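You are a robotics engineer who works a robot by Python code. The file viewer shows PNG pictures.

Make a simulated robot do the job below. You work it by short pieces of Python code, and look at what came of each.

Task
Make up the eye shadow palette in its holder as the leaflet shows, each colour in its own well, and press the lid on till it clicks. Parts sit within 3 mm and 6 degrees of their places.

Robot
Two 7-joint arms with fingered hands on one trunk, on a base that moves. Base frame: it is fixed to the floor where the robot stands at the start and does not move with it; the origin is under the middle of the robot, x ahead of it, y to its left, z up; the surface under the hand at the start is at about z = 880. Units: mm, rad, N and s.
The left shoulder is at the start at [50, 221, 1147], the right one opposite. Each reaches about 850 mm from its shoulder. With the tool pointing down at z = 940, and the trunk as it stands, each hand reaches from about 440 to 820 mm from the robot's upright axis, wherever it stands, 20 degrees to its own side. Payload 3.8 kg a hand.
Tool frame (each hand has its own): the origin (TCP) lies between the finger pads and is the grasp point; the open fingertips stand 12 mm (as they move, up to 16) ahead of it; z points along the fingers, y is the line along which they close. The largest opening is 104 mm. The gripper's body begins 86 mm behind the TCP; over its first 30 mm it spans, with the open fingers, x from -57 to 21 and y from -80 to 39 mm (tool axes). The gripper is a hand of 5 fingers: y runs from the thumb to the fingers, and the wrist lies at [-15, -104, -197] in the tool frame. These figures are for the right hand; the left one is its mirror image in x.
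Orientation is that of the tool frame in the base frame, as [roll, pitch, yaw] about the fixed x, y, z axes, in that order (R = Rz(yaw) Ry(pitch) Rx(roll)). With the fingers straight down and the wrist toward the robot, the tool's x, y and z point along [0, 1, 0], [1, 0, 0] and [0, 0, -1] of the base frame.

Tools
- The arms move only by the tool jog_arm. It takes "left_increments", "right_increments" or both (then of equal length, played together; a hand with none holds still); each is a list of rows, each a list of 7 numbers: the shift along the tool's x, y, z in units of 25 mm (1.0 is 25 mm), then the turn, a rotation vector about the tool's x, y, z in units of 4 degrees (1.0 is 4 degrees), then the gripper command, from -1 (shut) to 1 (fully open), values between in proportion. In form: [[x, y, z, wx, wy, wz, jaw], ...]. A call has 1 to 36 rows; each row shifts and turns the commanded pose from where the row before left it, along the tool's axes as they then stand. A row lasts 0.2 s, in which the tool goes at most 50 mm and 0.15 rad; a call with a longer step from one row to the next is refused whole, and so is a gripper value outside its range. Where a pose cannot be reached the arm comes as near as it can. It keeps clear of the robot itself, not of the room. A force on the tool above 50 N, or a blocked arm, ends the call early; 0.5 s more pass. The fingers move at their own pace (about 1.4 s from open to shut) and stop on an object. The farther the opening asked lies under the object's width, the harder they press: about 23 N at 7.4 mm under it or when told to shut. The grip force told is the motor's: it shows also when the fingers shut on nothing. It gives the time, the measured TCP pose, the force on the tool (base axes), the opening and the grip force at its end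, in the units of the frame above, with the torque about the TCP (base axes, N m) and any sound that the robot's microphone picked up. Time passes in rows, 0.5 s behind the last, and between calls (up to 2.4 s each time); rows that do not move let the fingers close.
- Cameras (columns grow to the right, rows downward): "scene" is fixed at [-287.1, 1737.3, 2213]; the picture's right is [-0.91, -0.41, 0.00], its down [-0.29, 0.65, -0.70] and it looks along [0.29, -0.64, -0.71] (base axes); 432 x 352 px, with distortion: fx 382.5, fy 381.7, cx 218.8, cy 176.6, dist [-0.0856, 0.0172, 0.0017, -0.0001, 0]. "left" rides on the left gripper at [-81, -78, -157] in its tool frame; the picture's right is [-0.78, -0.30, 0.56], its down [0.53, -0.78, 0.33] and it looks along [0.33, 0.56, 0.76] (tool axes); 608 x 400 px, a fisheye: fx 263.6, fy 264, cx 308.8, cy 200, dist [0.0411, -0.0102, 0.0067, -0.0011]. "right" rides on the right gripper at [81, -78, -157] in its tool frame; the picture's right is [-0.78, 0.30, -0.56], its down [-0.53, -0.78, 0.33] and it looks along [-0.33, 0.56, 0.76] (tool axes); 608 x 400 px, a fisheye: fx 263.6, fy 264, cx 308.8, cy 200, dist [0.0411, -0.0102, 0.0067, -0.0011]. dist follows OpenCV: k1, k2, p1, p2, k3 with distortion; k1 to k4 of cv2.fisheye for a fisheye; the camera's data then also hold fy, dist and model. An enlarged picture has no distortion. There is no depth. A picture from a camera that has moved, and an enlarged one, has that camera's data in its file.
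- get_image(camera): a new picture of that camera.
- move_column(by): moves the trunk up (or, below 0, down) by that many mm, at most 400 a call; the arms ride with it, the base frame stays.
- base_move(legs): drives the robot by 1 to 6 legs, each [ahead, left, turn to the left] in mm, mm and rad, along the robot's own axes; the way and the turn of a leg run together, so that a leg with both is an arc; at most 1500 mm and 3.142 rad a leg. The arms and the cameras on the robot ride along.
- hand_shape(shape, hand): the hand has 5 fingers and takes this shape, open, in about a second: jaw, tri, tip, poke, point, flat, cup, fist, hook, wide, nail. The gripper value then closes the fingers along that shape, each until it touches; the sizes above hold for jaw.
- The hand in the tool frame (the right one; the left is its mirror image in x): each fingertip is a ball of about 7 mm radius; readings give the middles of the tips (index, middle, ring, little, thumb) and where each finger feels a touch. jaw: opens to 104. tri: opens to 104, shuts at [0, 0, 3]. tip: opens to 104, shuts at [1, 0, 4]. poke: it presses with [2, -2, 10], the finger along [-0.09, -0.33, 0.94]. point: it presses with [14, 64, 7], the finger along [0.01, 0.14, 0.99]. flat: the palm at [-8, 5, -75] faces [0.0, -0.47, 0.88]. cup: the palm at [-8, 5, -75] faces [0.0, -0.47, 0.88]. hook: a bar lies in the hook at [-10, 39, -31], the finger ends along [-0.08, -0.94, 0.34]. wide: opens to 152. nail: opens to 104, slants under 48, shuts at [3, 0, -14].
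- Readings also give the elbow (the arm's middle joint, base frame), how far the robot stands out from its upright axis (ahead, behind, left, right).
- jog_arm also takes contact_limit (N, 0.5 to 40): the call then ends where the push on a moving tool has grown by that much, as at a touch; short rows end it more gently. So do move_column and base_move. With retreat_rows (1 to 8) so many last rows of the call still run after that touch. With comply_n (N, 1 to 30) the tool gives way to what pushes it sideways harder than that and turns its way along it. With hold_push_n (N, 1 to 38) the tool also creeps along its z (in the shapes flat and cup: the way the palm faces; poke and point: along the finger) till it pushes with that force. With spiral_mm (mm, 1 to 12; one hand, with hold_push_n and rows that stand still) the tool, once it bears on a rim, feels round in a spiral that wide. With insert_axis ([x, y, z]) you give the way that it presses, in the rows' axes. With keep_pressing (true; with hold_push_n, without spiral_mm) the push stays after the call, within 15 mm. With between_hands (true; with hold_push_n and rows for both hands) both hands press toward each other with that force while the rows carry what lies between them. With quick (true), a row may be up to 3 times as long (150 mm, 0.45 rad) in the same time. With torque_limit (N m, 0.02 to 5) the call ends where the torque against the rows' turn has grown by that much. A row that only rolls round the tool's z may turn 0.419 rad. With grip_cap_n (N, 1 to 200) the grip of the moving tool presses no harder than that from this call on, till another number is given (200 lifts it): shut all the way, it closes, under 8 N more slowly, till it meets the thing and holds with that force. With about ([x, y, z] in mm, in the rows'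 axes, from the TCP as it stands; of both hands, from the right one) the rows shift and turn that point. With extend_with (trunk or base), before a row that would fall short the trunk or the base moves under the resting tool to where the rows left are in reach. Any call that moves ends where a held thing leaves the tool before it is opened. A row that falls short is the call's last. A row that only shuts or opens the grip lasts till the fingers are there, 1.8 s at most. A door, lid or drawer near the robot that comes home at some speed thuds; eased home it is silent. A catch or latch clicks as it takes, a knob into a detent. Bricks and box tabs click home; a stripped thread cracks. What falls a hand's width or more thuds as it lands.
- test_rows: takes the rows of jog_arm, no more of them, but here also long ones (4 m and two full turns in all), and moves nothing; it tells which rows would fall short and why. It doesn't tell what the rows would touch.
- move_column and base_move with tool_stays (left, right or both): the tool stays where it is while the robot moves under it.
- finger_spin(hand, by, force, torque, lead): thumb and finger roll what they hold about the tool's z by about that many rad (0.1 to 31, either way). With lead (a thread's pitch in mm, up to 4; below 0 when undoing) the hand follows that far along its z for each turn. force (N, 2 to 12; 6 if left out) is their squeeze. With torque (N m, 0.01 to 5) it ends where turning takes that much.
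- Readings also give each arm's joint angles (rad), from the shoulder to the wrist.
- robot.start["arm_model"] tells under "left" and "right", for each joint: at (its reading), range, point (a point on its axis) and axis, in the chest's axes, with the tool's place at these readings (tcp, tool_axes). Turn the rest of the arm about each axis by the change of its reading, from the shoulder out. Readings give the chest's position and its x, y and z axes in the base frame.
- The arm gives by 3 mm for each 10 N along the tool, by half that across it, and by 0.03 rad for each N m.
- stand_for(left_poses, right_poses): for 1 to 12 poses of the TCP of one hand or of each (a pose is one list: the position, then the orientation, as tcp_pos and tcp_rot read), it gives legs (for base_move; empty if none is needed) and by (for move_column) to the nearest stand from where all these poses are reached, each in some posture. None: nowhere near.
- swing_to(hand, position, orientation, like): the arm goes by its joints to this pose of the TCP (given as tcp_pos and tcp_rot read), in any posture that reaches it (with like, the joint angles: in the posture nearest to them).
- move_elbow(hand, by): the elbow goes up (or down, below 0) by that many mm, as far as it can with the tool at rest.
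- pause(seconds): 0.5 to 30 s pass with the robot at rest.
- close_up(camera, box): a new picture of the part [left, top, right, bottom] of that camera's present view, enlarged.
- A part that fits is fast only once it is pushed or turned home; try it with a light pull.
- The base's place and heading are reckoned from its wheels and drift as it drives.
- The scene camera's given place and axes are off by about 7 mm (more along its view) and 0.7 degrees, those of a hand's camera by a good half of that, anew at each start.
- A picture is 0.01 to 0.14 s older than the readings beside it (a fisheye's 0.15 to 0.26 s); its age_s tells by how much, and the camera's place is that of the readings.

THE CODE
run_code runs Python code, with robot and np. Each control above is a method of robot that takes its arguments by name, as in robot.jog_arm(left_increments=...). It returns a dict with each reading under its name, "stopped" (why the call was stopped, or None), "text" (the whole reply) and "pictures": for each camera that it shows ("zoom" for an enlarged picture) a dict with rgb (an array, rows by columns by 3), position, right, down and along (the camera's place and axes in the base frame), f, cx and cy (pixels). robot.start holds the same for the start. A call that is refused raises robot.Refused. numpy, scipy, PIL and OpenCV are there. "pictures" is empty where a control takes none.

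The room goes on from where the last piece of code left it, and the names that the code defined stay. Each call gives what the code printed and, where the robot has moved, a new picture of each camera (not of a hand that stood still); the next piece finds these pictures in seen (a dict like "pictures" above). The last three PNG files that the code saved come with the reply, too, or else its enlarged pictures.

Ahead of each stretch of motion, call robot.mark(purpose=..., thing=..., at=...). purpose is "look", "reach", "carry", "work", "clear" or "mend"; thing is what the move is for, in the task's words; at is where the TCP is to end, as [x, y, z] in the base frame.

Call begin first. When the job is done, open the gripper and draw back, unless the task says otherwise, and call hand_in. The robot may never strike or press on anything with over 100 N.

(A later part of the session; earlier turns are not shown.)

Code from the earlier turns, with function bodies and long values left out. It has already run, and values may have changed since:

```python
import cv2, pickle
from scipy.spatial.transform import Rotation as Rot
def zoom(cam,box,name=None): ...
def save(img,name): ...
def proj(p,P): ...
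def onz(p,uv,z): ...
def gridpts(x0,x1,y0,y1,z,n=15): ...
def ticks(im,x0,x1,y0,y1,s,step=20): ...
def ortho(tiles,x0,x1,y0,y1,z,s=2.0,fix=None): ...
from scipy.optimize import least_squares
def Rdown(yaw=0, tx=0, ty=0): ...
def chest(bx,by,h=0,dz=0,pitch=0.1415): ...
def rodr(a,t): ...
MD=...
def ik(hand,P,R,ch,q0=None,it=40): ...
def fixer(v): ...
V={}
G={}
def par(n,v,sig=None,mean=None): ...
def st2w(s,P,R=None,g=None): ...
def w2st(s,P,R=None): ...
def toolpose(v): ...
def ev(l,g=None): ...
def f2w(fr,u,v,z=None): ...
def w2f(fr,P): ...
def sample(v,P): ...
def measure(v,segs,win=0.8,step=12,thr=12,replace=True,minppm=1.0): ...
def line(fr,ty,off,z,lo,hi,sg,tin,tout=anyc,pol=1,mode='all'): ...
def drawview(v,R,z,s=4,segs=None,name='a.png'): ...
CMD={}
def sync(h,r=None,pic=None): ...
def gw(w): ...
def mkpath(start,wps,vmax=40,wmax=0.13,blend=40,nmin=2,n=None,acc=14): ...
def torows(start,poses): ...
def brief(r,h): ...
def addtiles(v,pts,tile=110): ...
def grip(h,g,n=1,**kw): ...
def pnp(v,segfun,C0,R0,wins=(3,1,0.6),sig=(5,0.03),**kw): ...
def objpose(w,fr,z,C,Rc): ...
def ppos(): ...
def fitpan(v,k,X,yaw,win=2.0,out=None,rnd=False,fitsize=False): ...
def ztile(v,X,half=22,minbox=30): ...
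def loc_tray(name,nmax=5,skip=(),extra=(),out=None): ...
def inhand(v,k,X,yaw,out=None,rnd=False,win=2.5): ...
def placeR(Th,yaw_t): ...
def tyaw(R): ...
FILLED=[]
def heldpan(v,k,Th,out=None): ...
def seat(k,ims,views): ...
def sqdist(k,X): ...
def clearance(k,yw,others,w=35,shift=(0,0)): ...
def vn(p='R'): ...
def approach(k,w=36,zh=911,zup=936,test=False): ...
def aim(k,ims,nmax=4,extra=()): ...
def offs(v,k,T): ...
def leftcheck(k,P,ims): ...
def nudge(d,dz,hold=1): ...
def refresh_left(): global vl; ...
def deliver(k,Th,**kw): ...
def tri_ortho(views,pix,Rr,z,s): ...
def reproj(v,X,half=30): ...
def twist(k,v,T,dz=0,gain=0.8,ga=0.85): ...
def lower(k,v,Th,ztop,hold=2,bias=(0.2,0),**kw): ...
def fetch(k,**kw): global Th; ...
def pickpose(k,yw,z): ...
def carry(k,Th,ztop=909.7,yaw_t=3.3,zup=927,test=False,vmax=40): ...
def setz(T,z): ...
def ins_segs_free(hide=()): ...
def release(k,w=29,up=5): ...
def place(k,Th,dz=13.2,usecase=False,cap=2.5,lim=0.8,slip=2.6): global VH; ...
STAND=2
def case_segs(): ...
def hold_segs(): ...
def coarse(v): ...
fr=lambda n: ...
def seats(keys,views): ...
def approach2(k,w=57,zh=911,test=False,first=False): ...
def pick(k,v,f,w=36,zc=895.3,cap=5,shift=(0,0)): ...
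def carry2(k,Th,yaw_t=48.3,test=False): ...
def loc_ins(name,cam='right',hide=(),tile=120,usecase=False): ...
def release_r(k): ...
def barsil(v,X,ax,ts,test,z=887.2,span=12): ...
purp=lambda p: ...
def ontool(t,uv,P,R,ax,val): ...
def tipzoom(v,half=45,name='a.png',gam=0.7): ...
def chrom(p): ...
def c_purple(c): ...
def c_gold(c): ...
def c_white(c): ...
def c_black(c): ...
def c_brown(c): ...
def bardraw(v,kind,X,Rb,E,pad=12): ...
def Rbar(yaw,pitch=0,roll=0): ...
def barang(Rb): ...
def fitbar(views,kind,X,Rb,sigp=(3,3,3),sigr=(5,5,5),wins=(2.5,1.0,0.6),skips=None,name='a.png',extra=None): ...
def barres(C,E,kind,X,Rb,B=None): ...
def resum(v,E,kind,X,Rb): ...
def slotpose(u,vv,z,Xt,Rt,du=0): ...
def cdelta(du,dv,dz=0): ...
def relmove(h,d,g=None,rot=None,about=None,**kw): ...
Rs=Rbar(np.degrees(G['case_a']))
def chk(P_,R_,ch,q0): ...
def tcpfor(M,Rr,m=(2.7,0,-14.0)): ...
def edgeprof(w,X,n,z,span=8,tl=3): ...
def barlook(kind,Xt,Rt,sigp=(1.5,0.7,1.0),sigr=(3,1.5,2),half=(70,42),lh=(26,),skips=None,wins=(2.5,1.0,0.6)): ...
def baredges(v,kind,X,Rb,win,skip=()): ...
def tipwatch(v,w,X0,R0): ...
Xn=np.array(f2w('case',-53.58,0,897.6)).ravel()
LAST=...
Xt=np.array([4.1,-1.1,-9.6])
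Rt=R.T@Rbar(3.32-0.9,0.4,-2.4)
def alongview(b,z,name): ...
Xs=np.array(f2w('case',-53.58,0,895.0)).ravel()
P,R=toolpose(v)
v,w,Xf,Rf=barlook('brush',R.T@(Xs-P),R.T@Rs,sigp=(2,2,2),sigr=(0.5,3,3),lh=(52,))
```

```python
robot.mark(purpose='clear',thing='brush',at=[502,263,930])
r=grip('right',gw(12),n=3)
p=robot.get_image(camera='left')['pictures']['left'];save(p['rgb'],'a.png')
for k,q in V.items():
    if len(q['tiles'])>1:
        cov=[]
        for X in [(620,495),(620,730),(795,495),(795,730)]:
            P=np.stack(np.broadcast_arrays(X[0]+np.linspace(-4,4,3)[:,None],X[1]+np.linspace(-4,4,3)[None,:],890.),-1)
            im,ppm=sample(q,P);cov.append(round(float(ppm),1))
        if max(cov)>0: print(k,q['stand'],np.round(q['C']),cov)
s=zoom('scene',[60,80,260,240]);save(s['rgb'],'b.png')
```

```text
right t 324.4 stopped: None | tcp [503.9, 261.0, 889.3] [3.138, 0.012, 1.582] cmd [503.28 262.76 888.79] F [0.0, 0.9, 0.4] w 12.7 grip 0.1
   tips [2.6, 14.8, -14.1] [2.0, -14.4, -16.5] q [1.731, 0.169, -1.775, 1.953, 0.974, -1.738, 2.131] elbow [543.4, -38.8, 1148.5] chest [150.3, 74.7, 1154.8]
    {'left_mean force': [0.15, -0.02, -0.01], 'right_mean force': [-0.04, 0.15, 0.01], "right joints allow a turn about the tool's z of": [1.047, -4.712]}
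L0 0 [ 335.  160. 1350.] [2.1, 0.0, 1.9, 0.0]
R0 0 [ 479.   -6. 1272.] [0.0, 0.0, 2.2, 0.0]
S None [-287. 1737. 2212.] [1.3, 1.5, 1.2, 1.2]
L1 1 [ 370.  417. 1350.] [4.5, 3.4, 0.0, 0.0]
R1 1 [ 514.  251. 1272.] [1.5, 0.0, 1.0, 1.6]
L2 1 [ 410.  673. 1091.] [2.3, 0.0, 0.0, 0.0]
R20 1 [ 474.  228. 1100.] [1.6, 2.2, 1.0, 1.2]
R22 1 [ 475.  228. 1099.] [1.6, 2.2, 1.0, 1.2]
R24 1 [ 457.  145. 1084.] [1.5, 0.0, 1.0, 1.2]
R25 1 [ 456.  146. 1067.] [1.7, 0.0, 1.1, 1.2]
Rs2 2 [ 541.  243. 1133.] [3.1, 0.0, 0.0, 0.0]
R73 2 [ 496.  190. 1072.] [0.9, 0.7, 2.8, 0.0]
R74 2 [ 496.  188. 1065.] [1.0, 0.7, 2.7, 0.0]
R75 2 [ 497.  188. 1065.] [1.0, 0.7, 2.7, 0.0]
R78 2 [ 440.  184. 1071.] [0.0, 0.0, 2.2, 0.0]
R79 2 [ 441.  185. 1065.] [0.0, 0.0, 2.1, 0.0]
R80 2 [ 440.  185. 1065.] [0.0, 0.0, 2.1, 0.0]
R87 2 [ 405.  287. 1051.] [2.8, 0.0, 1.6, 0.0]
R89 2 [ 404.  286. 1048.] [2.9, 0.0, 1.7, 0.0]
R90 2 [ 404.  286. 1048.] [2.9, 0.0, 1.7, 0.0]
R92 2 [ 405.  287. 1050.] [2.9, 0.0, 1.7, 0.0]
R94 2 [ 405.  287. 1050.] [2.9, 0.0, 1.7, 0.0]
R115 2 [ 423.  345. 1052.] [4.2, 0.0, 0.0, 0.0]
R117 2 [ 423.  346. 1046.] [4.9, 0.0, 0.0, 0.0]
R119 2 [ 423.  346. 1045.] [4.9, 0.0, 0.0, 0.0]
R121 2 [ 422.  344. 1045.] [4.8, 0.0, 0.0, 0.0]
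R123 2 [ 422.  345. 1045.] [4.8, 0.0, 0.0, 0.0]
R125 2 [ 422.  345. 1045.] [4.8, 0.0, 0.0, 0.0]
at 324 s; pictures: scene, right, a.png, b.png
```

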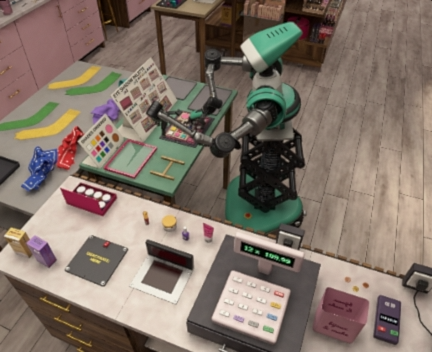

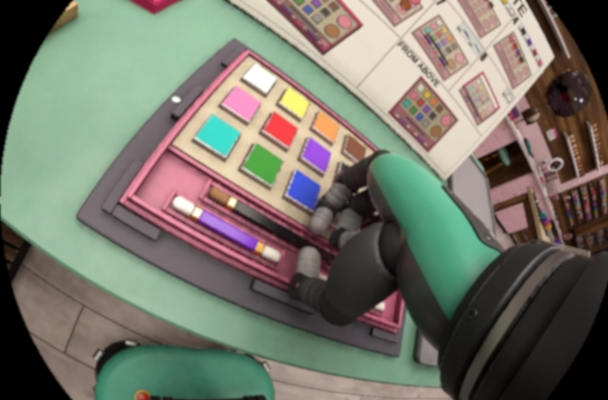

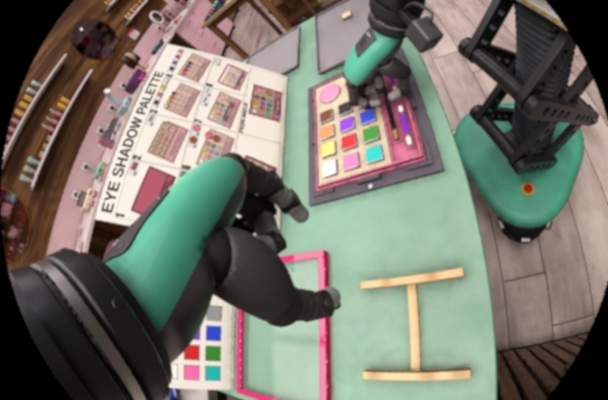

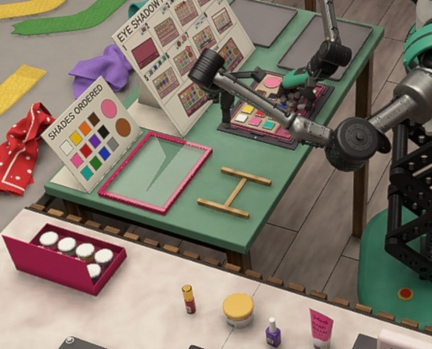

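```python
wl=loc_ins(vn('L'),cam='left',hide=FILLED);VL=wl
addtiles(wl,gridpts(600,815,480,745,885),70)
Rg=(590,840,460,760)
im=ortho(wl['tiles'],*Rg,891.5,3.5,fixer(wl));save(ticks(im,*Rg,3.5,20),'a.png')
vr=loc_ins(vn(),hide=FILLED);VR=vr
z=zoom('right',[105,0,195,45]);vr['tiles'].append(z);save(z['rgb'],'b.png')
s=zoom('scene',[98,128,168,190]);save(cv2.resize(s['rgb'],None,fx=2,fy=2,interpolation=cv2.INTER_CUBIC),'c.png')
```

```text
loc 151 across 40 0.033 [0.31 0.72 0.33] [-0.02  0.15 -0.01]
loc 159 across 47 0.056 [-0.46  0.71 -1.26] [ 0.01 -0.03  0.04]
at 324 s; pictures: a.png, b.png, c.png
```

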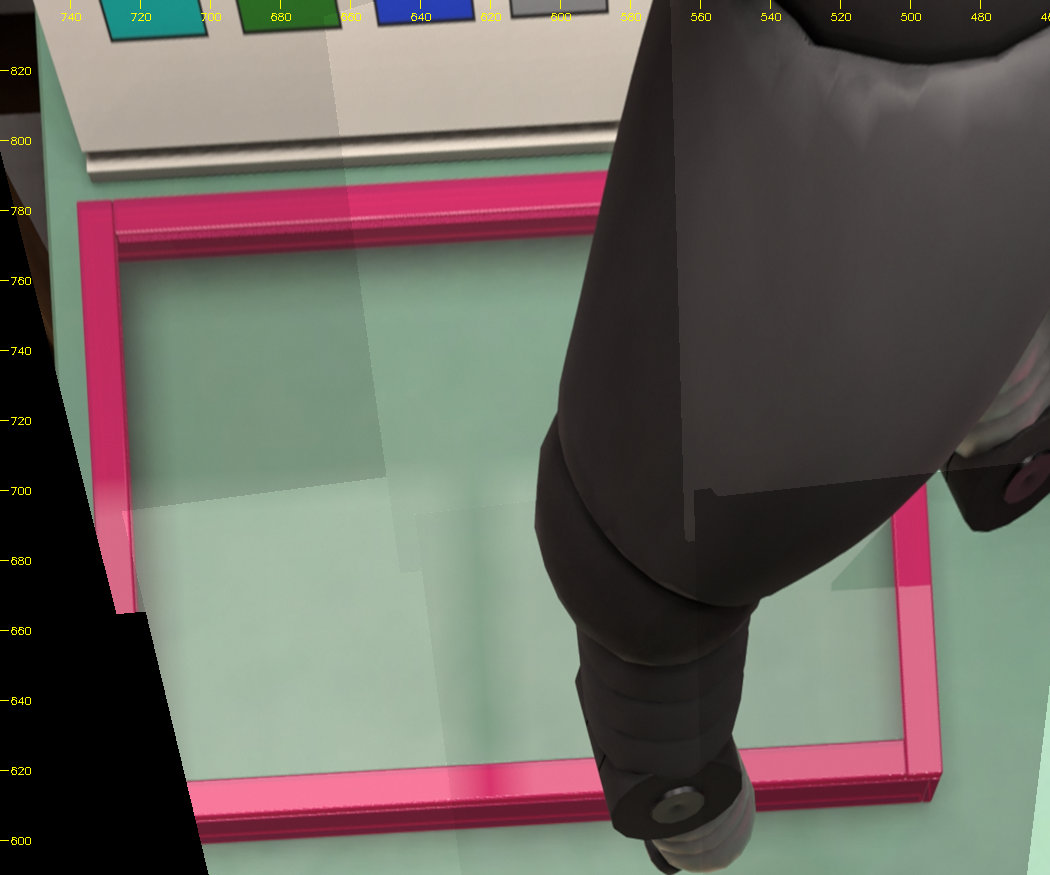

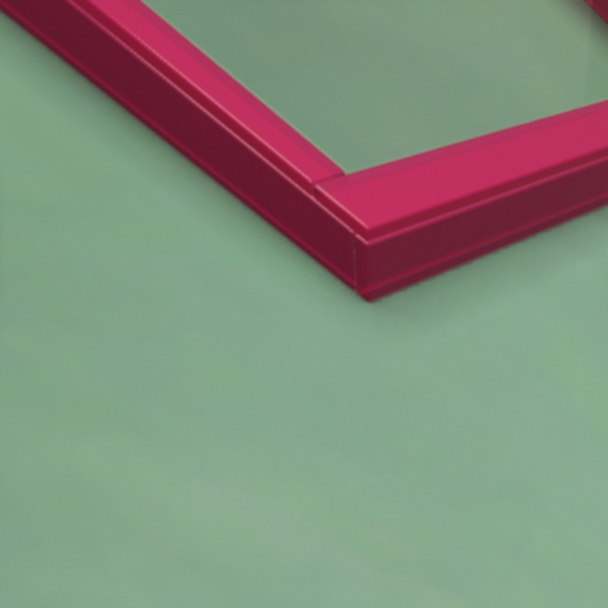

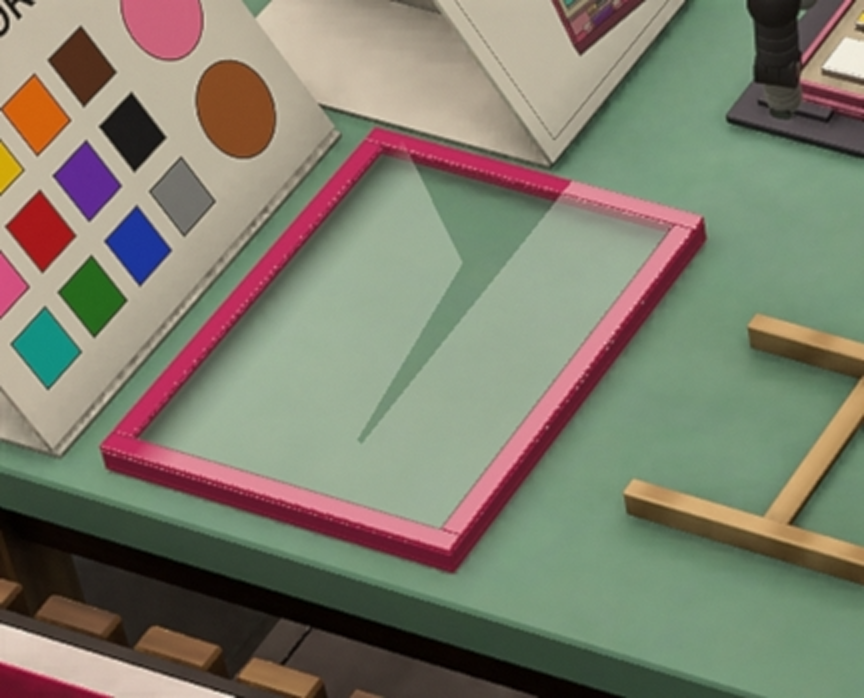

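```python
for n,x in dict(lid_x=701.,lid_y=614.5,lid_a=np.radians(3.3),lU=88.4,lV=118.5,lF=9.8,zl=891.5,ztab=878.5).items(): par(n,x)
def ismag(c): return c[0]>1.35*c[1] and c[0]>45
def notmag(c): return c[0]<1.12*c[1]
def lid_segs(fr='lid',bottom=True,out=notmag,z={'zl':1}):
    S=[]
    for s in (1,-1):
        S+=[line(fr,0,{'lU':s},z,-112,112,s,ismag,out,0,'sil'),line(fr,1,{'lV':s},z,-84,84,s,ismag,out,0,'sil')]
        S+=[line(fr,0,{'lU':s,'lF':-s},z,-102,102,-s,ismag,out,0,'sil'),line(fr,1,{'lV':s,'lF':-s},z,-74,74,-s,ismag,out,0,'sil')]
        if bottom: S+=[line(fr,0,{'lU':s},{'ztab':1},-112,112,s,ismag,out,0,'crease'),line(fr,1,{'lV':s},{'ztab':1},-84,84,s,ismag,out,0,'crease')]
    return S
LV={}
for k,q in [('VL',VL),('VR',VR),('L1',V['L1']),('R1',V['R1']),('L2',V['L2']),('R73',V['R73']),('R20',V['R20']),('R87',V['R87']),('Rs2',V['Rs2'])]:
    q=dict(q);q['edges']=[];LV[k]=q
names_=['lid_x','lid_y','lid_a','lU','lV','lF','zl','ztab']
for win in (5,2.5,1.2,0.8):
    for k,q in LV.items(): measure(q,lid_segs(),win=win,minppm=0.9,thr=8)
    x0=np.array([G[n] for n in names_])
    def res(x,split=False):
        g=dict(G);g.update(zip(names_,x0+x[:8]*[1,1,.01,1,1,1,1,1]));out=[]
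        for i,(k,q) in enumerate(LV.items()):
            rr=[]
            for e in q['edges']:
                d=q['Rc']@e[6];z=ev(e[5],g);C=q['C']+[*x[8+2*i:10+2*i],0];W=C[:2]+d[:2]*(z-C[2])/d[2]-[g['lid_x'],g['lid_y']];a=g['lid_a']
                rr.append(((W[0]*np.cos(a)+W[1]*np.sin(a)-ev(e[2],g)) if e[1]==0 else (-W[0]*np.sin(a)+W[1]*np.cos(a)-ev(e[3],g)))*e[7])
            out.append(np.array(rr))
        if split: return out
        return np.r_[np.concatenate(out),x[8:12]*0.2/0.4,x[12:]*0.2/1.0,(g['ztab']-878.5)*0.2]
    S=least_squares(res,np.zeros(8+2*len(LV)),loss='cauchy',f_scale=max(0.25,win/3));rs=res(S.x,True)
    G.update(zip(names_,x0+S.x[:8]*[1,1,.01,1,1,1,1,1]))
    print(win,{n:round(float(G[n] if n!='lid_a' else np.degrees(G[n])),2) for n in names_})
print([(k,len(r_),round(float(np.median(np.abs(r_))),2) if len(r_) else None,np.round(S.x[8+2*i:10+2*i],2)) for i,(k,r_) in enumerate(zip(LV,rs))])
Rg=(590,840,450,760)
drawview(LV['VL'],Rg,G['zl'],3.2,segs=lid_segs(),name='a.png');drawview(LV['L1'],Rg,G['zl'],3.2,segs=lid_segs(),name='b.png');drawview(LV['R73'],(590,840,420,620),G['zl'],4,segs=lid_segs(),name='c.png');
```

```text
5 {'lid_x': 699.3, 'lid_y': 614.19, 'lid_a': 3.3, 'lU': 88.16, 'lV': 118.16, 'lF': 10.29, 'zl': 893.49, 'ztab': 879.31}
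2.5 {'lid_x': 699.16, 'lid_y': 614.08, 'lid_a': 3.3, 'lU': 88.15, 'lV': 118.12, 'lF': 10.28, 'zl': 893.62, 'ztab': 879.47}
1.2 {'lid_x': 699.31, 'lid_y': 614.22, 'lid_a': 3.3, 'lU': 88.17, 'lV': 118.18, 'lF': 10.29, 'zl': 893.48, 'ztab': 879.32}
0.8 {'lid_x': 699.32, 'lid_y': 614.21, 'lid_a': 3.29, 'lU': 88.18, 'lV': 118.19, 'lF': 10.32, 'zl': 893.47, 'ztab': 879.34}
[('VL', 49, 0.03, array([ 0.13, -0.03])), ('VR', 20, 0.04, array([-0.11,  0.02])), ('L1', 38, 0.03, array([-0.1 ,  0.25])), ('R1', 24, 0.06, array([ 0.27, -0.21])), ('L2', 15, 0.03, array([-0.22, -0.01])), ('R73', 15, 0.03, array([0.25, 0.25])), ('R20', 6, 0.13, array([-0.43, -0.02])), ('R87', 35, 0.04, array([-0.11, -0.28])), ('Rs2', 16, 0.05, array([0.25, 0.06]))]
at 324 s; pictures: a.png, b.png, c.png
```

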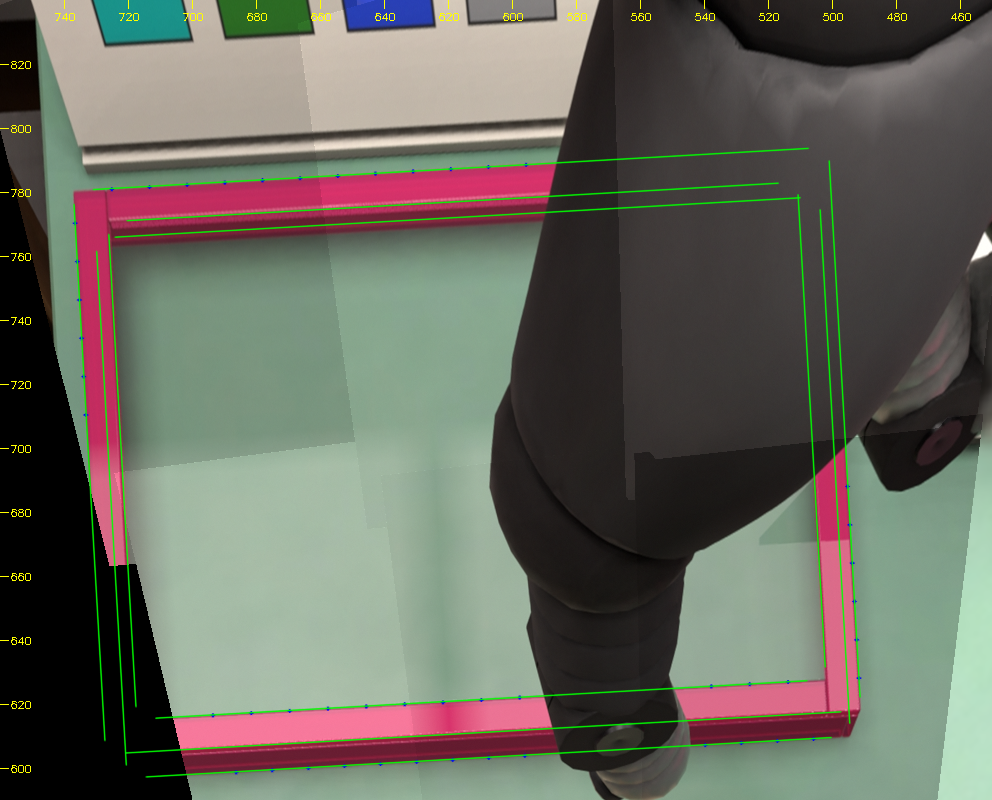

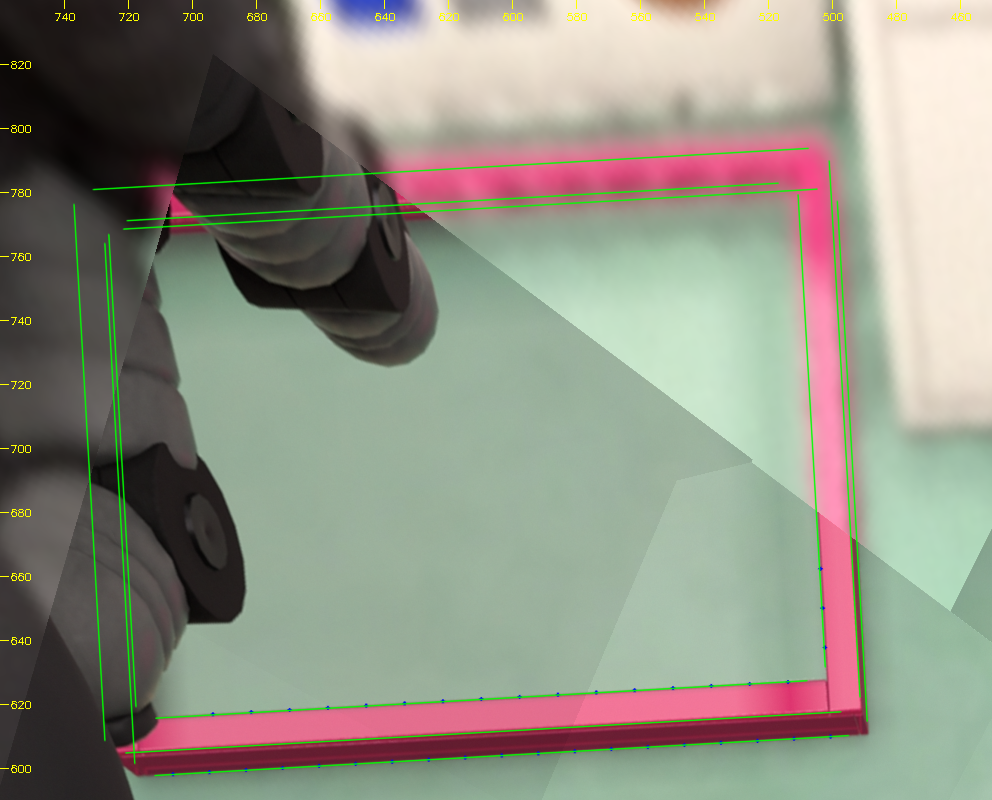

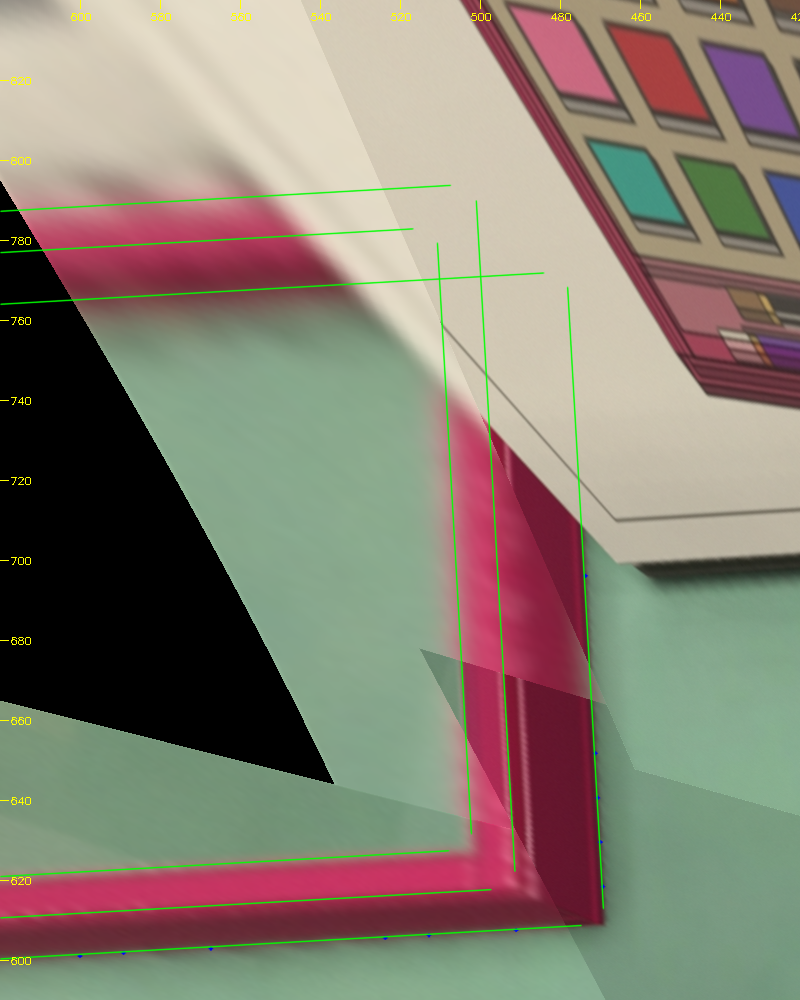

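```python
print({h:np.round(MD[h]['rg'],2).tolist() for h in MD})
UI={'right':-9.,'left':37.}
def handpose(h,cx,cy,a,zb,gap=0,th=40,dyaw=3.0,droll=0,ui=None,tip=None):
    """pose of the TCP with the index ball beside the lid's end; zb: lid bottom"""
    s=1 if h=='left' else -1
    R=Rdown(np.degrees(a)+s*90+s*dyaw*(1),th)
    R=rodr([-np.sin(a),np.cos(a),0],np.radians(droll))@R
    tip=np.array(tip if tip is not None else [-6*s,59,3.])
    u=UI[h] if ui is None else ui;vv=s*(118.2+6.9+gap)
    X=np.array([cx+u*np.cos(a)-vv*np.sin(a),cy+u*np.sin(a)+vv*np.cos(a),zb+10.0])
    return X-R@tip,R
JAW=np.array([[6,59,3],[-11,59,4],[-28,60,0],[-43,57,-19],[0,-60,2.]])
for h in ('right','left'):
  for dy in (3,-3):
    P,R=handpose(h,G['lid_x'],G['lid_y'],G['lid_a'],878.7,dyaw=dy);T=P+(JAW*[1 if h=='right' else -1,1,1])@R.T
    print(h,dy,P,np.c_[w2f('lid',T),T[:,2]].round(1).tolist())
rng=np.random.default_rng(0)
def families(h,P,R,ch,n=25):
    out=[]
    for i in range(n):
        q0=rng.uniform(MD[h]['rg'][:,0],MD[h]['rg'][:,1]);q,e,mg,el=ik(h,P,R,ch,q0,it=70)
        if e<1 and not any(np.abs(q-o[0]).max()<0.5 for o in out): out.append((q,mg.min(),el))
    return sorted(out,key=lambda o:-o[1])
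c=chest(130,400,0)
for h in ('right','left'):
    for nm,(cx,cy,zb) in dict(pick=(G['lid_x'],G['lid_y'],878.7),place=(G['case_x'],G['case_y'],892)).items():
        P,R=handpose(h,cx,cy,G['lid_a'],zb)
        for q,m,el in families(h,P,R,c)[:4]: print(h,nm,q,round(m,2),el)
```

```text
{'left': [[-1.15, 2.97], [-0.4, 2.57], [-2.57, 2.57], [0.03, 2.51], [-2.86, 2.86], [-2.01, 2.01], [-3.0, 3.0]], 'right': [[-1.15, 2.97], [-0.4, 2.57], [-2.57, 2.57], [0.03, 2.51], [-2.86, 2.86], [-2.01, 2.01], [-3.0, 3.0]]}
right 3 [691.3  532.03 928.92] [[-9.0, -125.1, 888.7], [-25.9, -123.6, 887.9], [-43.1, -126.0, 890.4], [-58.6, -135.1, 906.8], [-10.3, -34.4, 966.0]]
right -3 [686.81 531.15 928.92] [[-9.0, -125.1, 888.7], [-26.0, -125.3, 887.9], [-42.8, -129.6, 890.4], [-57.3, -140.3, 906.8], [-19.7, -35.0, 966.0]]
left 3 [727.85 697.56 928.92] [[37.0, 125.1, 888.7], [20.1, 123.6, 887.9], [2.9, 126.0, 890.4], [-12.6, 135.1, 906.8], [35.7, 34.4, 966.0]]
left -3 [723.29 697.93 928.92] [[37.0, 125.1, 888.7], [20.0, 125.3, 887.9], [3.2, 129.6, 890.4], [-11.3, 140.3, 906.8], [26.3, 35.0, 966.0]]
right pick [ 1.7  -0.08 -1.54  0.89 -1.57  1.54 -0.6 ] 0.32 [ 467.1   231.04 1143.53]
right pick [ 1.57 -0.1  -1.31  0.89  1.32 -1.65  2.52] 0.31 [ 464.57  235.16 1114.71]
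right place [ 2.17  1.22 -2.03  2.12 -1.42  1.43 -0.72] 0.39 [ 295.78  -86.68 1189.61]
right place [-0.62  2.02  0.72  2.12 -1.31  1.28 -0.75] 0.39 [ 295.18  -75.2  1235.81]
right place [ 1.6   1.25 -1.4   2.12 -1.54  1.6  -0.71] 0.39 [ 297.53  -89.23 1137.82]
right place [ 2.17  1.22 -2.03  2.12  1.72 -1.43  2.42] 0.39 [ 295.74  -86.71 1189.56]
left pick [ 1.99  0.83 -2.02  1.21 -1.26  1.39 -1.15] 0.54 [ 390.74  818.18 1192.87]
left pick [ 1.99  0.83 -2.02  1.21  1.88 -1.39  1.99] 0.54 [ 390.65  818.26 1192.97]
left pick [ 1.58  0.86 -1.35  1.21 -1.65  1.63 -1.12] 0.38 [ 389.58  823.54 1124.44]
left pick [-0.95  2.42  0.74  1.22  2.15 -1.24  1.92] 0.15 [ 394.89  799.12 1233.3 ]
left place [ 1.79  0.41 -1.61  1.75 -1.5   1.49 -0.13] 0.51 [ 457.15  710.44 1166.64]
at 324 s; pictures: none, as the robot has not moved
```

```python
import time,itertools
t0=time.time()
Q0={'right':[1.7,0.3,-1.5,1.4,1.5,-1.5,2.4],'left':[1.9,0.7,-1.9,1.4,1.8,-1.4,2.3],'left2':[1.9,0.7,-1.9,1.4,-1.3,1.4,-0.8]}
def evalstand(bx,by,hd,dz,th,keys=('right','left')):
    c=chest(bx,by,hd,dz);out={}
    for k in keys:
        h=k.rstrip('2');ms=[]
        for cx,cy,zb in [(G['lid_x'],G['lid_y'],878.7),(G['case_x'],G['case_y'],892)]:
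            P,R=handpose(h,cx,cy,G['lid_a'],zb,th=th,dyaw=4);q,e,mg,el=ik(h,P,R,c,Q0[k],it=30)
            ms.append((mg.min() if e<2 else -e/100,int(mg.argmin()),el))
        out[k]=ms
    return out
res=[]
for bx,by,hd in itertools.product((90,140,190),(300,350,400),(-0.2,0,0.2)):
    for th in (40,):
        o=evalstand(bx,by,hd,0,th,('right','left','left2'))
        m=lambda k:min(a[0] for a in o[k])
        res.append((min(m('right'),m('left')),min(m('right'),m('left2')),bx,by,hd,th,[(round(float(a[0]),2),a[1]) for k in o for a in o[k]]))
for r_ in sorted(res,key=lambda r:-r[0])[:8]: print(r_)
print()
for r_ in sorted(res,key=lambda r:-r[1])[:5]: print(r_)
print(time.time()-t0)
```

```text
(np.float64(0.1992157890925803), np.float64(0.3510133604608203), 140, 400, 0, 40, [(0.35, 1), (0.35, 3), (0.58, 5), (0.2, 6), (0.58, 5), (0.69, 5)])
(np.float64(0.19737653927370502), np.float64(0.19737653927370502), 140, 400, 0.2, 40, [(0.24, 6), (0.2, 3), (0.56, 5), (0.26, 6), (0.56, 5), (0.53, 1)])
(np.float64(0.19578168033124976), np.float64(0.19578168033124976), 140, 300, 0.2, 40, [(0.31, 1), (0.2, 3), (0.52, 5), (0.28, 6), (0.52, 5), (0.67, 5)])
(np.float64(0.18153207962354756), np.float64(0.18153207962354756), 140, 350, 0.2, 40, [(0.25, 6), (0.18, 3), (0.54, 5), (0.27, 6), (0.55, 5), (0.68, 5)])
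(np.float64(0.16239329655658707), np.float64(0.1642572793557453), 190, 400, 0, 40, [(0.22, 6), (0.16, 3), (0.58, 5), (0.16, 6), (0.59, 5), (0.55, 3)])
(np.float64(0.15874295761776938), np.float64(0.16054617082602946), 90, 400, 0.2, 40, [(0.43, 6), (0.39, 3), (0.16, 3), (0.29, 6), (0.16, 3), (0.45, 1)])
(np.float64(0.13222756159141147), np.float64(0.15637346121165852), 190, 350, 0, 40, [(0.24, 6), (0.16, 3), (0.57, 5), (0.13, 6), (0.57, 5), (0.44, 3)])
(np.float64(0.13046669813279727), np.float64(0.13046669813279727), 140, 350, 0, 40, [(0.13, 1), (0.34, 3), (0.57, 5), (0.17, 6), (0.57, 5), (0.63, 3)])

(np.float64(0.1992157890925803), np.float64(0.3510133604608203), 140, 400, 0, 40, [(0.35, 1), (0.35, 3), (0.58, 5), (0.2, 6), (0.58, 5), (0.69, 5)])
(np.float64(0.19737653927370502), np.float64(0.19737653927370502), 140, 400, 0.2, 40, [(0.24, 6), (0.2, 3), (0.56, 5), (0.26, 6), (0.56, 5), (0.53, 1)])
(np.float64(0.19578168033124976), np.float64(0.19578168033124976), 140, 300, 0.2, 40, [(0.31, 1), (0.2, 3), (0.52, 5), (0.28, 6), (0.52, 5), (0.67, 5)])
(np.float64(0.18153207962354756), np.float64(0.18153207962354756), 140, 350, 0.2, 40, [(0.25, 6), (0.18, 3), (0.54, 5), (0.27, 6), (0.55, 5), (0.68, 5)])
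(np.float64(0.16239329655658707), np.float64(0.1642572793557453), 190, 400, 0, 40, [(0.22, 6), (0.16, 3), (0.58, 5), (0.16, 6), (0.59, 5), (0.55, 3)])
3.278353452682495
at 324 s; pictures: none, as the robot has not moved
```

```python
s=zoom('scene',[130,170,400,352]);save(cv2.resize(s['rgb'],None,fx=2.4,fy=2.4,interpolation=cv2.INTER_CUBIC),'a.png')
Sv=fixer(V['S'])(seen['scene'])
for nm,uv in dict(display_top=(328,248),display_l=(302,250),display_r=(356,268),reg_base_l=(275,248),reg_base_r=(345,280),terminal=(292,232),tube_top=(209,224),tube_bot=(207,243),counter_edge1=(230,217),counter_edge2=(340,250),scale_top=(170,245)).items():
    print(nm,[np.round(onz(Sv,np.array(uv,float),z)[:2]).tolist() for z in (880,1000,1100,1200)])
res=[]
for bx,by,hd,dz,th in itertools.product((110,140),(390,420),(0,0.1),(-80,0,80),(35,45,55)):
    o=evalstand(bx,by,hd,dz,th);m=lambda k:min(a[0] for a in o[k])
    res.append((round(float(min(m('right'),m('left'))),2),bx,by,hd,dz,th,[(round(float(a[0]),2),a[1]) for k in o for a in o[k]],np.round(o['left'][0][2]).tolist()))
for r_ in sorted(res,key=lambda r:-r[0])[:14]: print(r_)
```

```text
display_top [[-346.0, 730.0], [-340.0, 820.0], [-336.0, 896.0], [-332.0, 972.0]]
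display_l [[-248.0, 784.0], [-252.0, 870.0], [-255.0, 942.0], [-258.0, 1013.0]]
display_r [[-473.0, 778.0], [-456.0, 864.0], [-442.0, 936.0], [-428.0, 1008.0]]
reg_base_l [[-143.0, 821.0], [-156.0, 904.0], [-167.0, 973.0], [-178.0, 1041.0]]
reg_base_r [[-443.0, 850.0], [-429.0, 930.0], [-417.0, 997.0], [-405.0, 1063.0]]
terminal [[-183.0, 713.0], [-193.0, 805.0], [-201.0, 882.0], [-208.0, 959.0]]
tube_top [[159.0, 823.0], [119.0, 905.0], [85.0, 974.0], [52.0, 1043.0]]
tube_bot [[124.0, 916.0], [87.0, 990.0], [56.0, 1052.0], [25.0, 1113.0]]
counter_edge1 [[91.0, 749.0], [57.0, 838.0], [29.0, 912.0], [0.0, 986.0]]
counter_edge2 [[-394.0, 719.0], [-385.0, 810.0], [-377.0, 887.0], [-369.0, 963.0]]
scale_top [[259.0, 990.0], [210.0, 1057.0], [169.0, 1113.0], [128.0, 1170.0]]
(0.34, 110, 390, 0.1, -80, 55, [(0.42, 6), (0.42, 5), (0.44, 5), (0.34, 6)], [372.0, 782.0, 1117.0])
(0.34, 110, 420, 0.1, -80, 55, [(0.43, 6), (0.39, 5), (0.47, 5), (0.34, 6)], [371.0, 814.0, 1117.0])
(0.32, 110, 390, 0.1, -80, 45, [(0.44, 6), (0.33, 5), (0.44, 5), (0.32, 6)], [376.0, 772.0, 1129.0])
(0.32, 140, 390, 0.1, -80, 55, [(0.32, 6), (0.35, 3), (0.48, 5), (0.32, 6)], [371.0, 818.0, 1119.0])
(0.32, 140, 420, 0.1, -80, 55, [(0.33, 6), (0.39, 3), (0.49, 5), (0.32, 6)], [373.0, 847.0, 1117.0])
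(0.3, 110, 390, 0, -80, 55, [(0.45, 1), (0.43, 5), (0.46, 5), (0.3, 6)], [371.0, 807.0, 1118.0])
(0.3, 110, 390, 0.1, 0, 55, [(0.44, 6), (0.43, 3), (0.56, 5), (0.3, 6)], [371.0, 790.0, 1157.0])
(0.3, 110, 420, 0, -80, 55, [(0.51, 5), (0.4, 5), (0.49, 5), (0.3, 6)], [372.0, 836.0, 1117.0])
(0.3, 110, 420, 0.1, -80, 45, [(0.44, 6), (0.3, 5), (0.46, 5), (0.32, 6)], [378.0, 798.0, 1131.0])
(0.3, 140, 390, 0.1, -80, 45, [(0.33, 6), (0.32, 5), (0.47, 5), (0.3, 6)], [378.0, 806.0, 1134.0])
(0.29, 110, 420, 0.1, 0, 55, [(0.45, 6), (0.46, 3), (0.59, 5), (0.29, 6)], [371.0, 820.0, 1159.0])
(0.29, 140, 420, 0.1, -80, 45, [(0.33, 6), (0.3, 5), (0.48, 5), (0.29, 6)], [383.0, 831.0, 1135.0])
(0.28, 110, 390, 0.1, -80, 35, [(0.28, 1), (0.29, 5), (0.44, 5), (0.3, 6)], [383.0, 755.0, 1140.0])
(0.28, 110, 420, 0, -80, 45, [(0.4, 1), (0.35, 5), (0.47, 5), (0.28, 6)], [381.0, 821.0, 1132.0])
at 324 s; pictures: a.png
```

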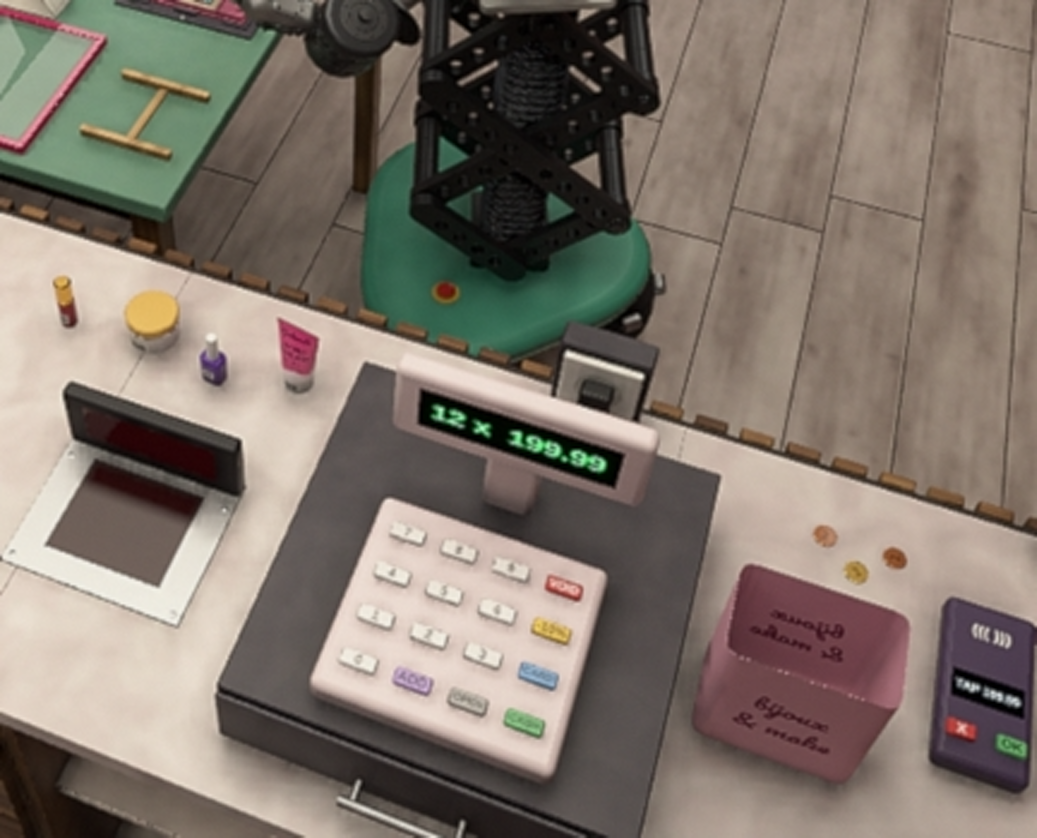

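```python
TH=50;DY=3.5
def run2(pr_,pl_,test=False,quiet=False,**kw):
    global LAST
    rows={'right_increments':torows(CMD['right'],pr_),'left_increments':torows(CMD['left'],pl_)}
    if test: print(len(pr_),robot.test_rows(**rows)['text']);return
    r=robot.jog_arm(**rows,**kw);LAST=r
    for h,p in (('right',pr_),('left',pl_)):
        CMD[h]=[p[-1][0].copy(),p[-1][1].copy(),p[-1][2]]
        if not quiet: brief(r,h)
    if r['stopped']: print('STOPPED',r['stopped']);sync('right',r);sync('left',r)
    return r
def go2(wr,wl,test=False,hold=0,pk={},**kw):
    W={h:[(*w2st(STAND,p,R),g) for p,R,g in w] for h,w in (('right',wr),('left',wl))}
    n=max(len(mkpath(CMD[h],W[h],**pk)) for h in W);pk=dict(pk);pk['n']=n
    ps={h:mkpath(CMD[h],W[h],**pk) for h in W}
    for h in ps: ps[h]+=[ps[h][-1]]*hold
    return run2(ps['right'],ps['left'],test,**kw)
ST3=(115.,388.,0.08)
b=LAST['robot x, y, heading'];print(b,CMD['left'][0],tyaw(CMD['left'][1]))
bw=st2w(STAND,[b[0],b[1],0]);bh=b[2]+G['st2_a']
def tonow(P,R):
    Q=rodr([0,0,1],bh-ST3[2]);return bw+Q@(P-[ST3[0],ST3[1],0]),Q@R
pre={}
for h in ('right','left'):
    P,R=handpose(h,G['lid_x']-45,G['lid_y'],G['lid_a'],878.7+75,gap=20,th=TH,dyaw=DY);pre[h]=tonow(P,R);print(h,P,pre[h][0],tyaw(pre[h][1]))
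P0,R0_=st2w(STAND,CMD['right'][0],CMD['right'][1]);PL0,RL0=st2w(STAND,CMD['left'][0],CMD['left'][1])
wr=[(P0+[0,0,45],R0_,gw(14)),((550,280,985),Rdown(-35,22),0.3),(*pre['right'],1.0)]
wl=[((550,560,1055),Rdown(-10,10),0.4),((585,570,1035),Rdown(50,28),0.8),(*pre['left'],1.0)]
go2(wr,wl,test=True,pk=dict(wmax=0.14))
c=(np.array(LAST['chest position']),np.array(LAST['chest axes']).T)
for h,w_ in (('right',wr),('left',wl)):
    q=LAST[h+'_joint angles']
    for P,R,g in w_:
        q,e,mg,el=ik(h,*w2st(STAND,np.array(P,float),R),c,q);print(h,q,round(e,1),round(mg.min(),2),el)
```

```text
[140.2, 74.0, 0.348] [ 529.4  532.4 1060.5] -66.73821061437306
right [ 647.8   504.48 1010.82] [ 622.    328.43 1010.82] -74.97520274412611
left [ 681.17  725.11 1010.82] [ 596.25  550.08 1010.82] 112.0247972558739
26 every row is in reach
left fingertips at the last pose, as now bent (base frame): [[590.0, 564.0, 981.0], [576.0, 573.0, 1044.0], [560.0, 571.0, 1052.0], [547.0, 571.0, 1057.0], [607.0, 522.0, 1036.0]]
right fingertips at the last pose, as now bent (base frame): [[631.0, 307.0, 1009.0], [624.0, 290.0, 1044.0], [609.0, 282.0, 1052.0], [599.0, 275.0, 1056.0], [625.0, 323.0, 1031.0]]
right [ 2.13  0.1  -1.93  1.97  1.32 -1.51  2.2 ] 0.0 0.5 [ 519.08  -27.67 1260.67]
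right [ 2.17  0.15 -1.91  1.58  1.84 -1.5   2.28] 0.0 0.51 [ 519.48  -43.41 1271.15]
right [ 2.18  0.23 -2.03  1.36  2.23 -1.17  2.59] 0.0 0.41 [ 525.44  -65.25 1270.14]
left [ 1.55  1.06 -1.01  1.54  1.51 -1.51 -0.08] 0.0 0.49 [ 182.53  580.23 1138.68]
left [ 1.99  0.8  -1.7   1.14  1.6  -1.61  0.86] 0.0 0.4 [ 250.52  547.49 1207.37]
left [ 1.99  0.89 -1.82  1.16  1.96 -1.55  1.86] 0.0 0.46 [ 228.26  560.23 1199.31]
at 324 s; pictures: scene
```

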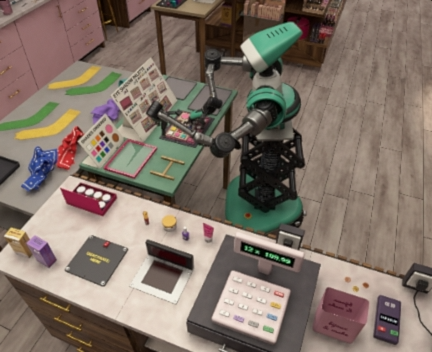

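```python
W=[(*w2st(STAND,np.array(p,float),R),g) for p,R,g in wl];ps=mkpath(CMD['left'],W,wmax=0.14)
st=[round(Rot.from_matrix(a[1].T@b_[1]).magnitude(),2) for a,b_ in zip([CMD['left']]+ps[:-1],ps)];yw=[round(tyaw(p[1])) for p in ps];print(st,yw)
if max(st)<=0.15 and all(np.diff(yw)>=0):
    robot.mark(purpose='reach',thing='lid',at=[691,520,932])
    r=go2(wr,wl,hold=1,pk=dict(wmax=0.14))
    if not r['stopped']:
        for h in ('right','left'):
            r=robot.hand_shape(shape='jaw',hand=h);LAST=r;CMD[h][2]=1.0
        print(r['right_fingertips'],r['left_fingertips'])
```

```text
[0.03, 0.08, 0.13, 0.14, 0.14, 0.14, 0.14, 0.14, 0.14, 0.14, 0.14, 0.14, 0.14, 0.14, 0.14, 0.14, 0.14, 0.14, 0.14, 0.14, 0.14, 0.14, 0.14, 0.12, 0.07, 0.02] [-65, -61, -54, -46, -38, -30, -22, -14, -7, 1, 8, 16, 23, 31, 39, 47, 54, 60, 67, 73, 81, 89, 97, 105, 110, 112]
right t 330.4 stopped: None | tcp [622.3, 325.1, 1010.2] [-2.264, -0.004, 0.267] cmd [ 623.13  327.41 1010.82] F [-0.3, -0.3, 0.0] w 93.7 grip 0.0
   tips [0.8, 57.5, 2.3] [-0.1, -59.7, 2.2] q [1.709, 0.293, -1.374, 1.374, 1.62, -1.55, 2.738] elbow [553.1, -75.4, 1155.1] chest [151.0, 73.0, 1154.9]
    {"left joints allow a turn about the tool's z of": [2.967, -0.524], "right joints allow a turn about the tool's z of": [0.524, -6.283]}
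left t 330.4 stopped: None | tcp [597.5, 545.2, 1010.8] [-2.273, 0.0, -2.756] cmd [ 596.9   549.   1010.82] F [-0.4, -0.6, -0.1] w 102.9 grip 0.1
   tips [0.7, 57.1, 3.0] [0.2, -59.9, 1.9] q [1.41, 0.787, -0.815, 1.173, 1.367, -1.899, 1.904] elbow [247.5, 548.8, 1101.0] chest [151.0, 73.0, 1154.9]
    {"left joints allow a turn about the tool's z of": [2.967, -0.524], "right joints allow a turn about the tool's z of": [0.524, -6.283]}
[[6.9, 58.8, 2.1], [-10.6, 59.5, 4.0], [-27.8, 59.3, 0.3], [-42.7, 56.9, -18.3], [-0.2, -60.0, 1.4]] [[-5.9, 57.8, 2.7], [11.4, 56.3, 3.7], [28.0, 49.9, 2.2], [44.2, 47.5, -14.0], [0.2, -59.9, 1.9]]
at 332 s; pictures: scene, right, left
```

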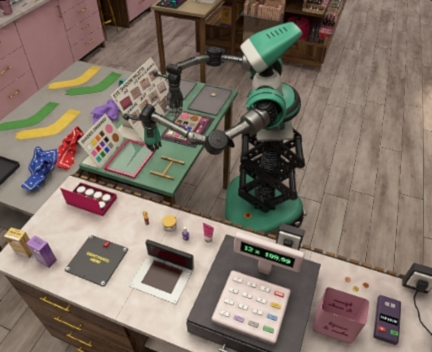

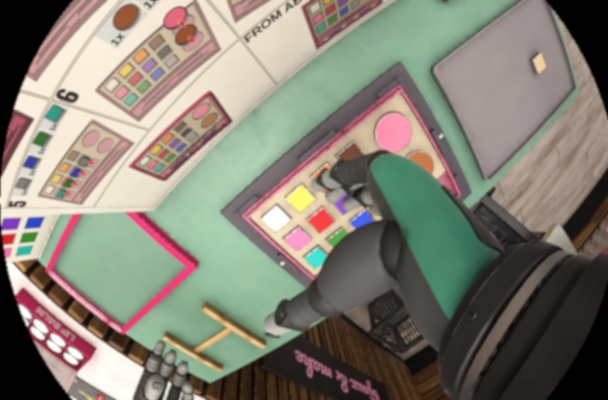

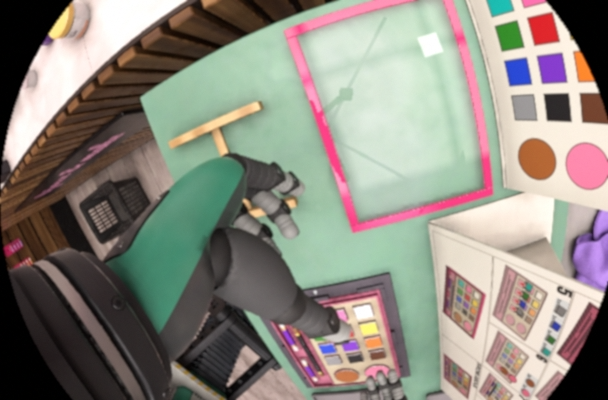

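```python
r=robot.pause(seconds=0.5);LAST=r;print(r['right_fingertips'],r['left_fingertips'])
w=loc_ins(vn('L'),cam='left',hide=FILLED,tile=70);VL3=w
addtiles(w,gridpts(600,800,485,745,890),130)
im=ortho(w['tiles'],450,670,135,405,896.6,4,fixer(w));save(ticks(im,450,670,135,405,4,20),'a.png')
Xq,Rq,Es=fitbar([w],'brush',np.array(f2w('case',-53.58,0,892.95)).ravel(),Rs,sigp=(2,2,0.05),sigr=(0.05,0.05,2),name='b.png');print(w2f('case',Xq))
s=zoom('scene',[160,100,220,150]);save(cv2.resize(s['rgb'],None,fx=2,fy=2,interpolation=cv2.INTER_CUBIC),'c.png')
q=dict(w);q['edges']=[];wl_=pnp(q,lid_segs(),w['C'],w['Rc'],wins=(3,1,0.6),sig=(3,0.0015),thr=8)
print(wl_.get('n'),wl_.get('med'),objpose(wl_,'lid',G['zl'],w['C'],w['Rc'])[0])
```

```text
[[6.9, 58.8, 2.1], [-10.6, 59.5, 4.0], [-27.8, 59.3, 0.3], [-42.7, 56.9, -18.3], [-0.2, -60.0, 1.4]] [[-5.5, 58.5, 1.7], [10.5, 58.9, 3.8], [27.2, 59.6, 0.0], [42.9, 56.5, -18.9], [0.2, -59.9, 1.9]]
loc 121 across 11 0.073 [ 2.79 -1.12 -4.11] [-0.08  0.63  0.09]
bar [500.53 266.51 892.95] yaw/pitch/roll [ 3.19 -0.01 -0.  ] sd [0.13 0.05 0.05 0.05 0.04 0.06] [(38, 0.061)]
[-53.9   -0.83]
65 0.03156912321338723 [698.74 612.13 890.18]
at 333 s; pictures: scene, a.png, b.png, c.png
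```

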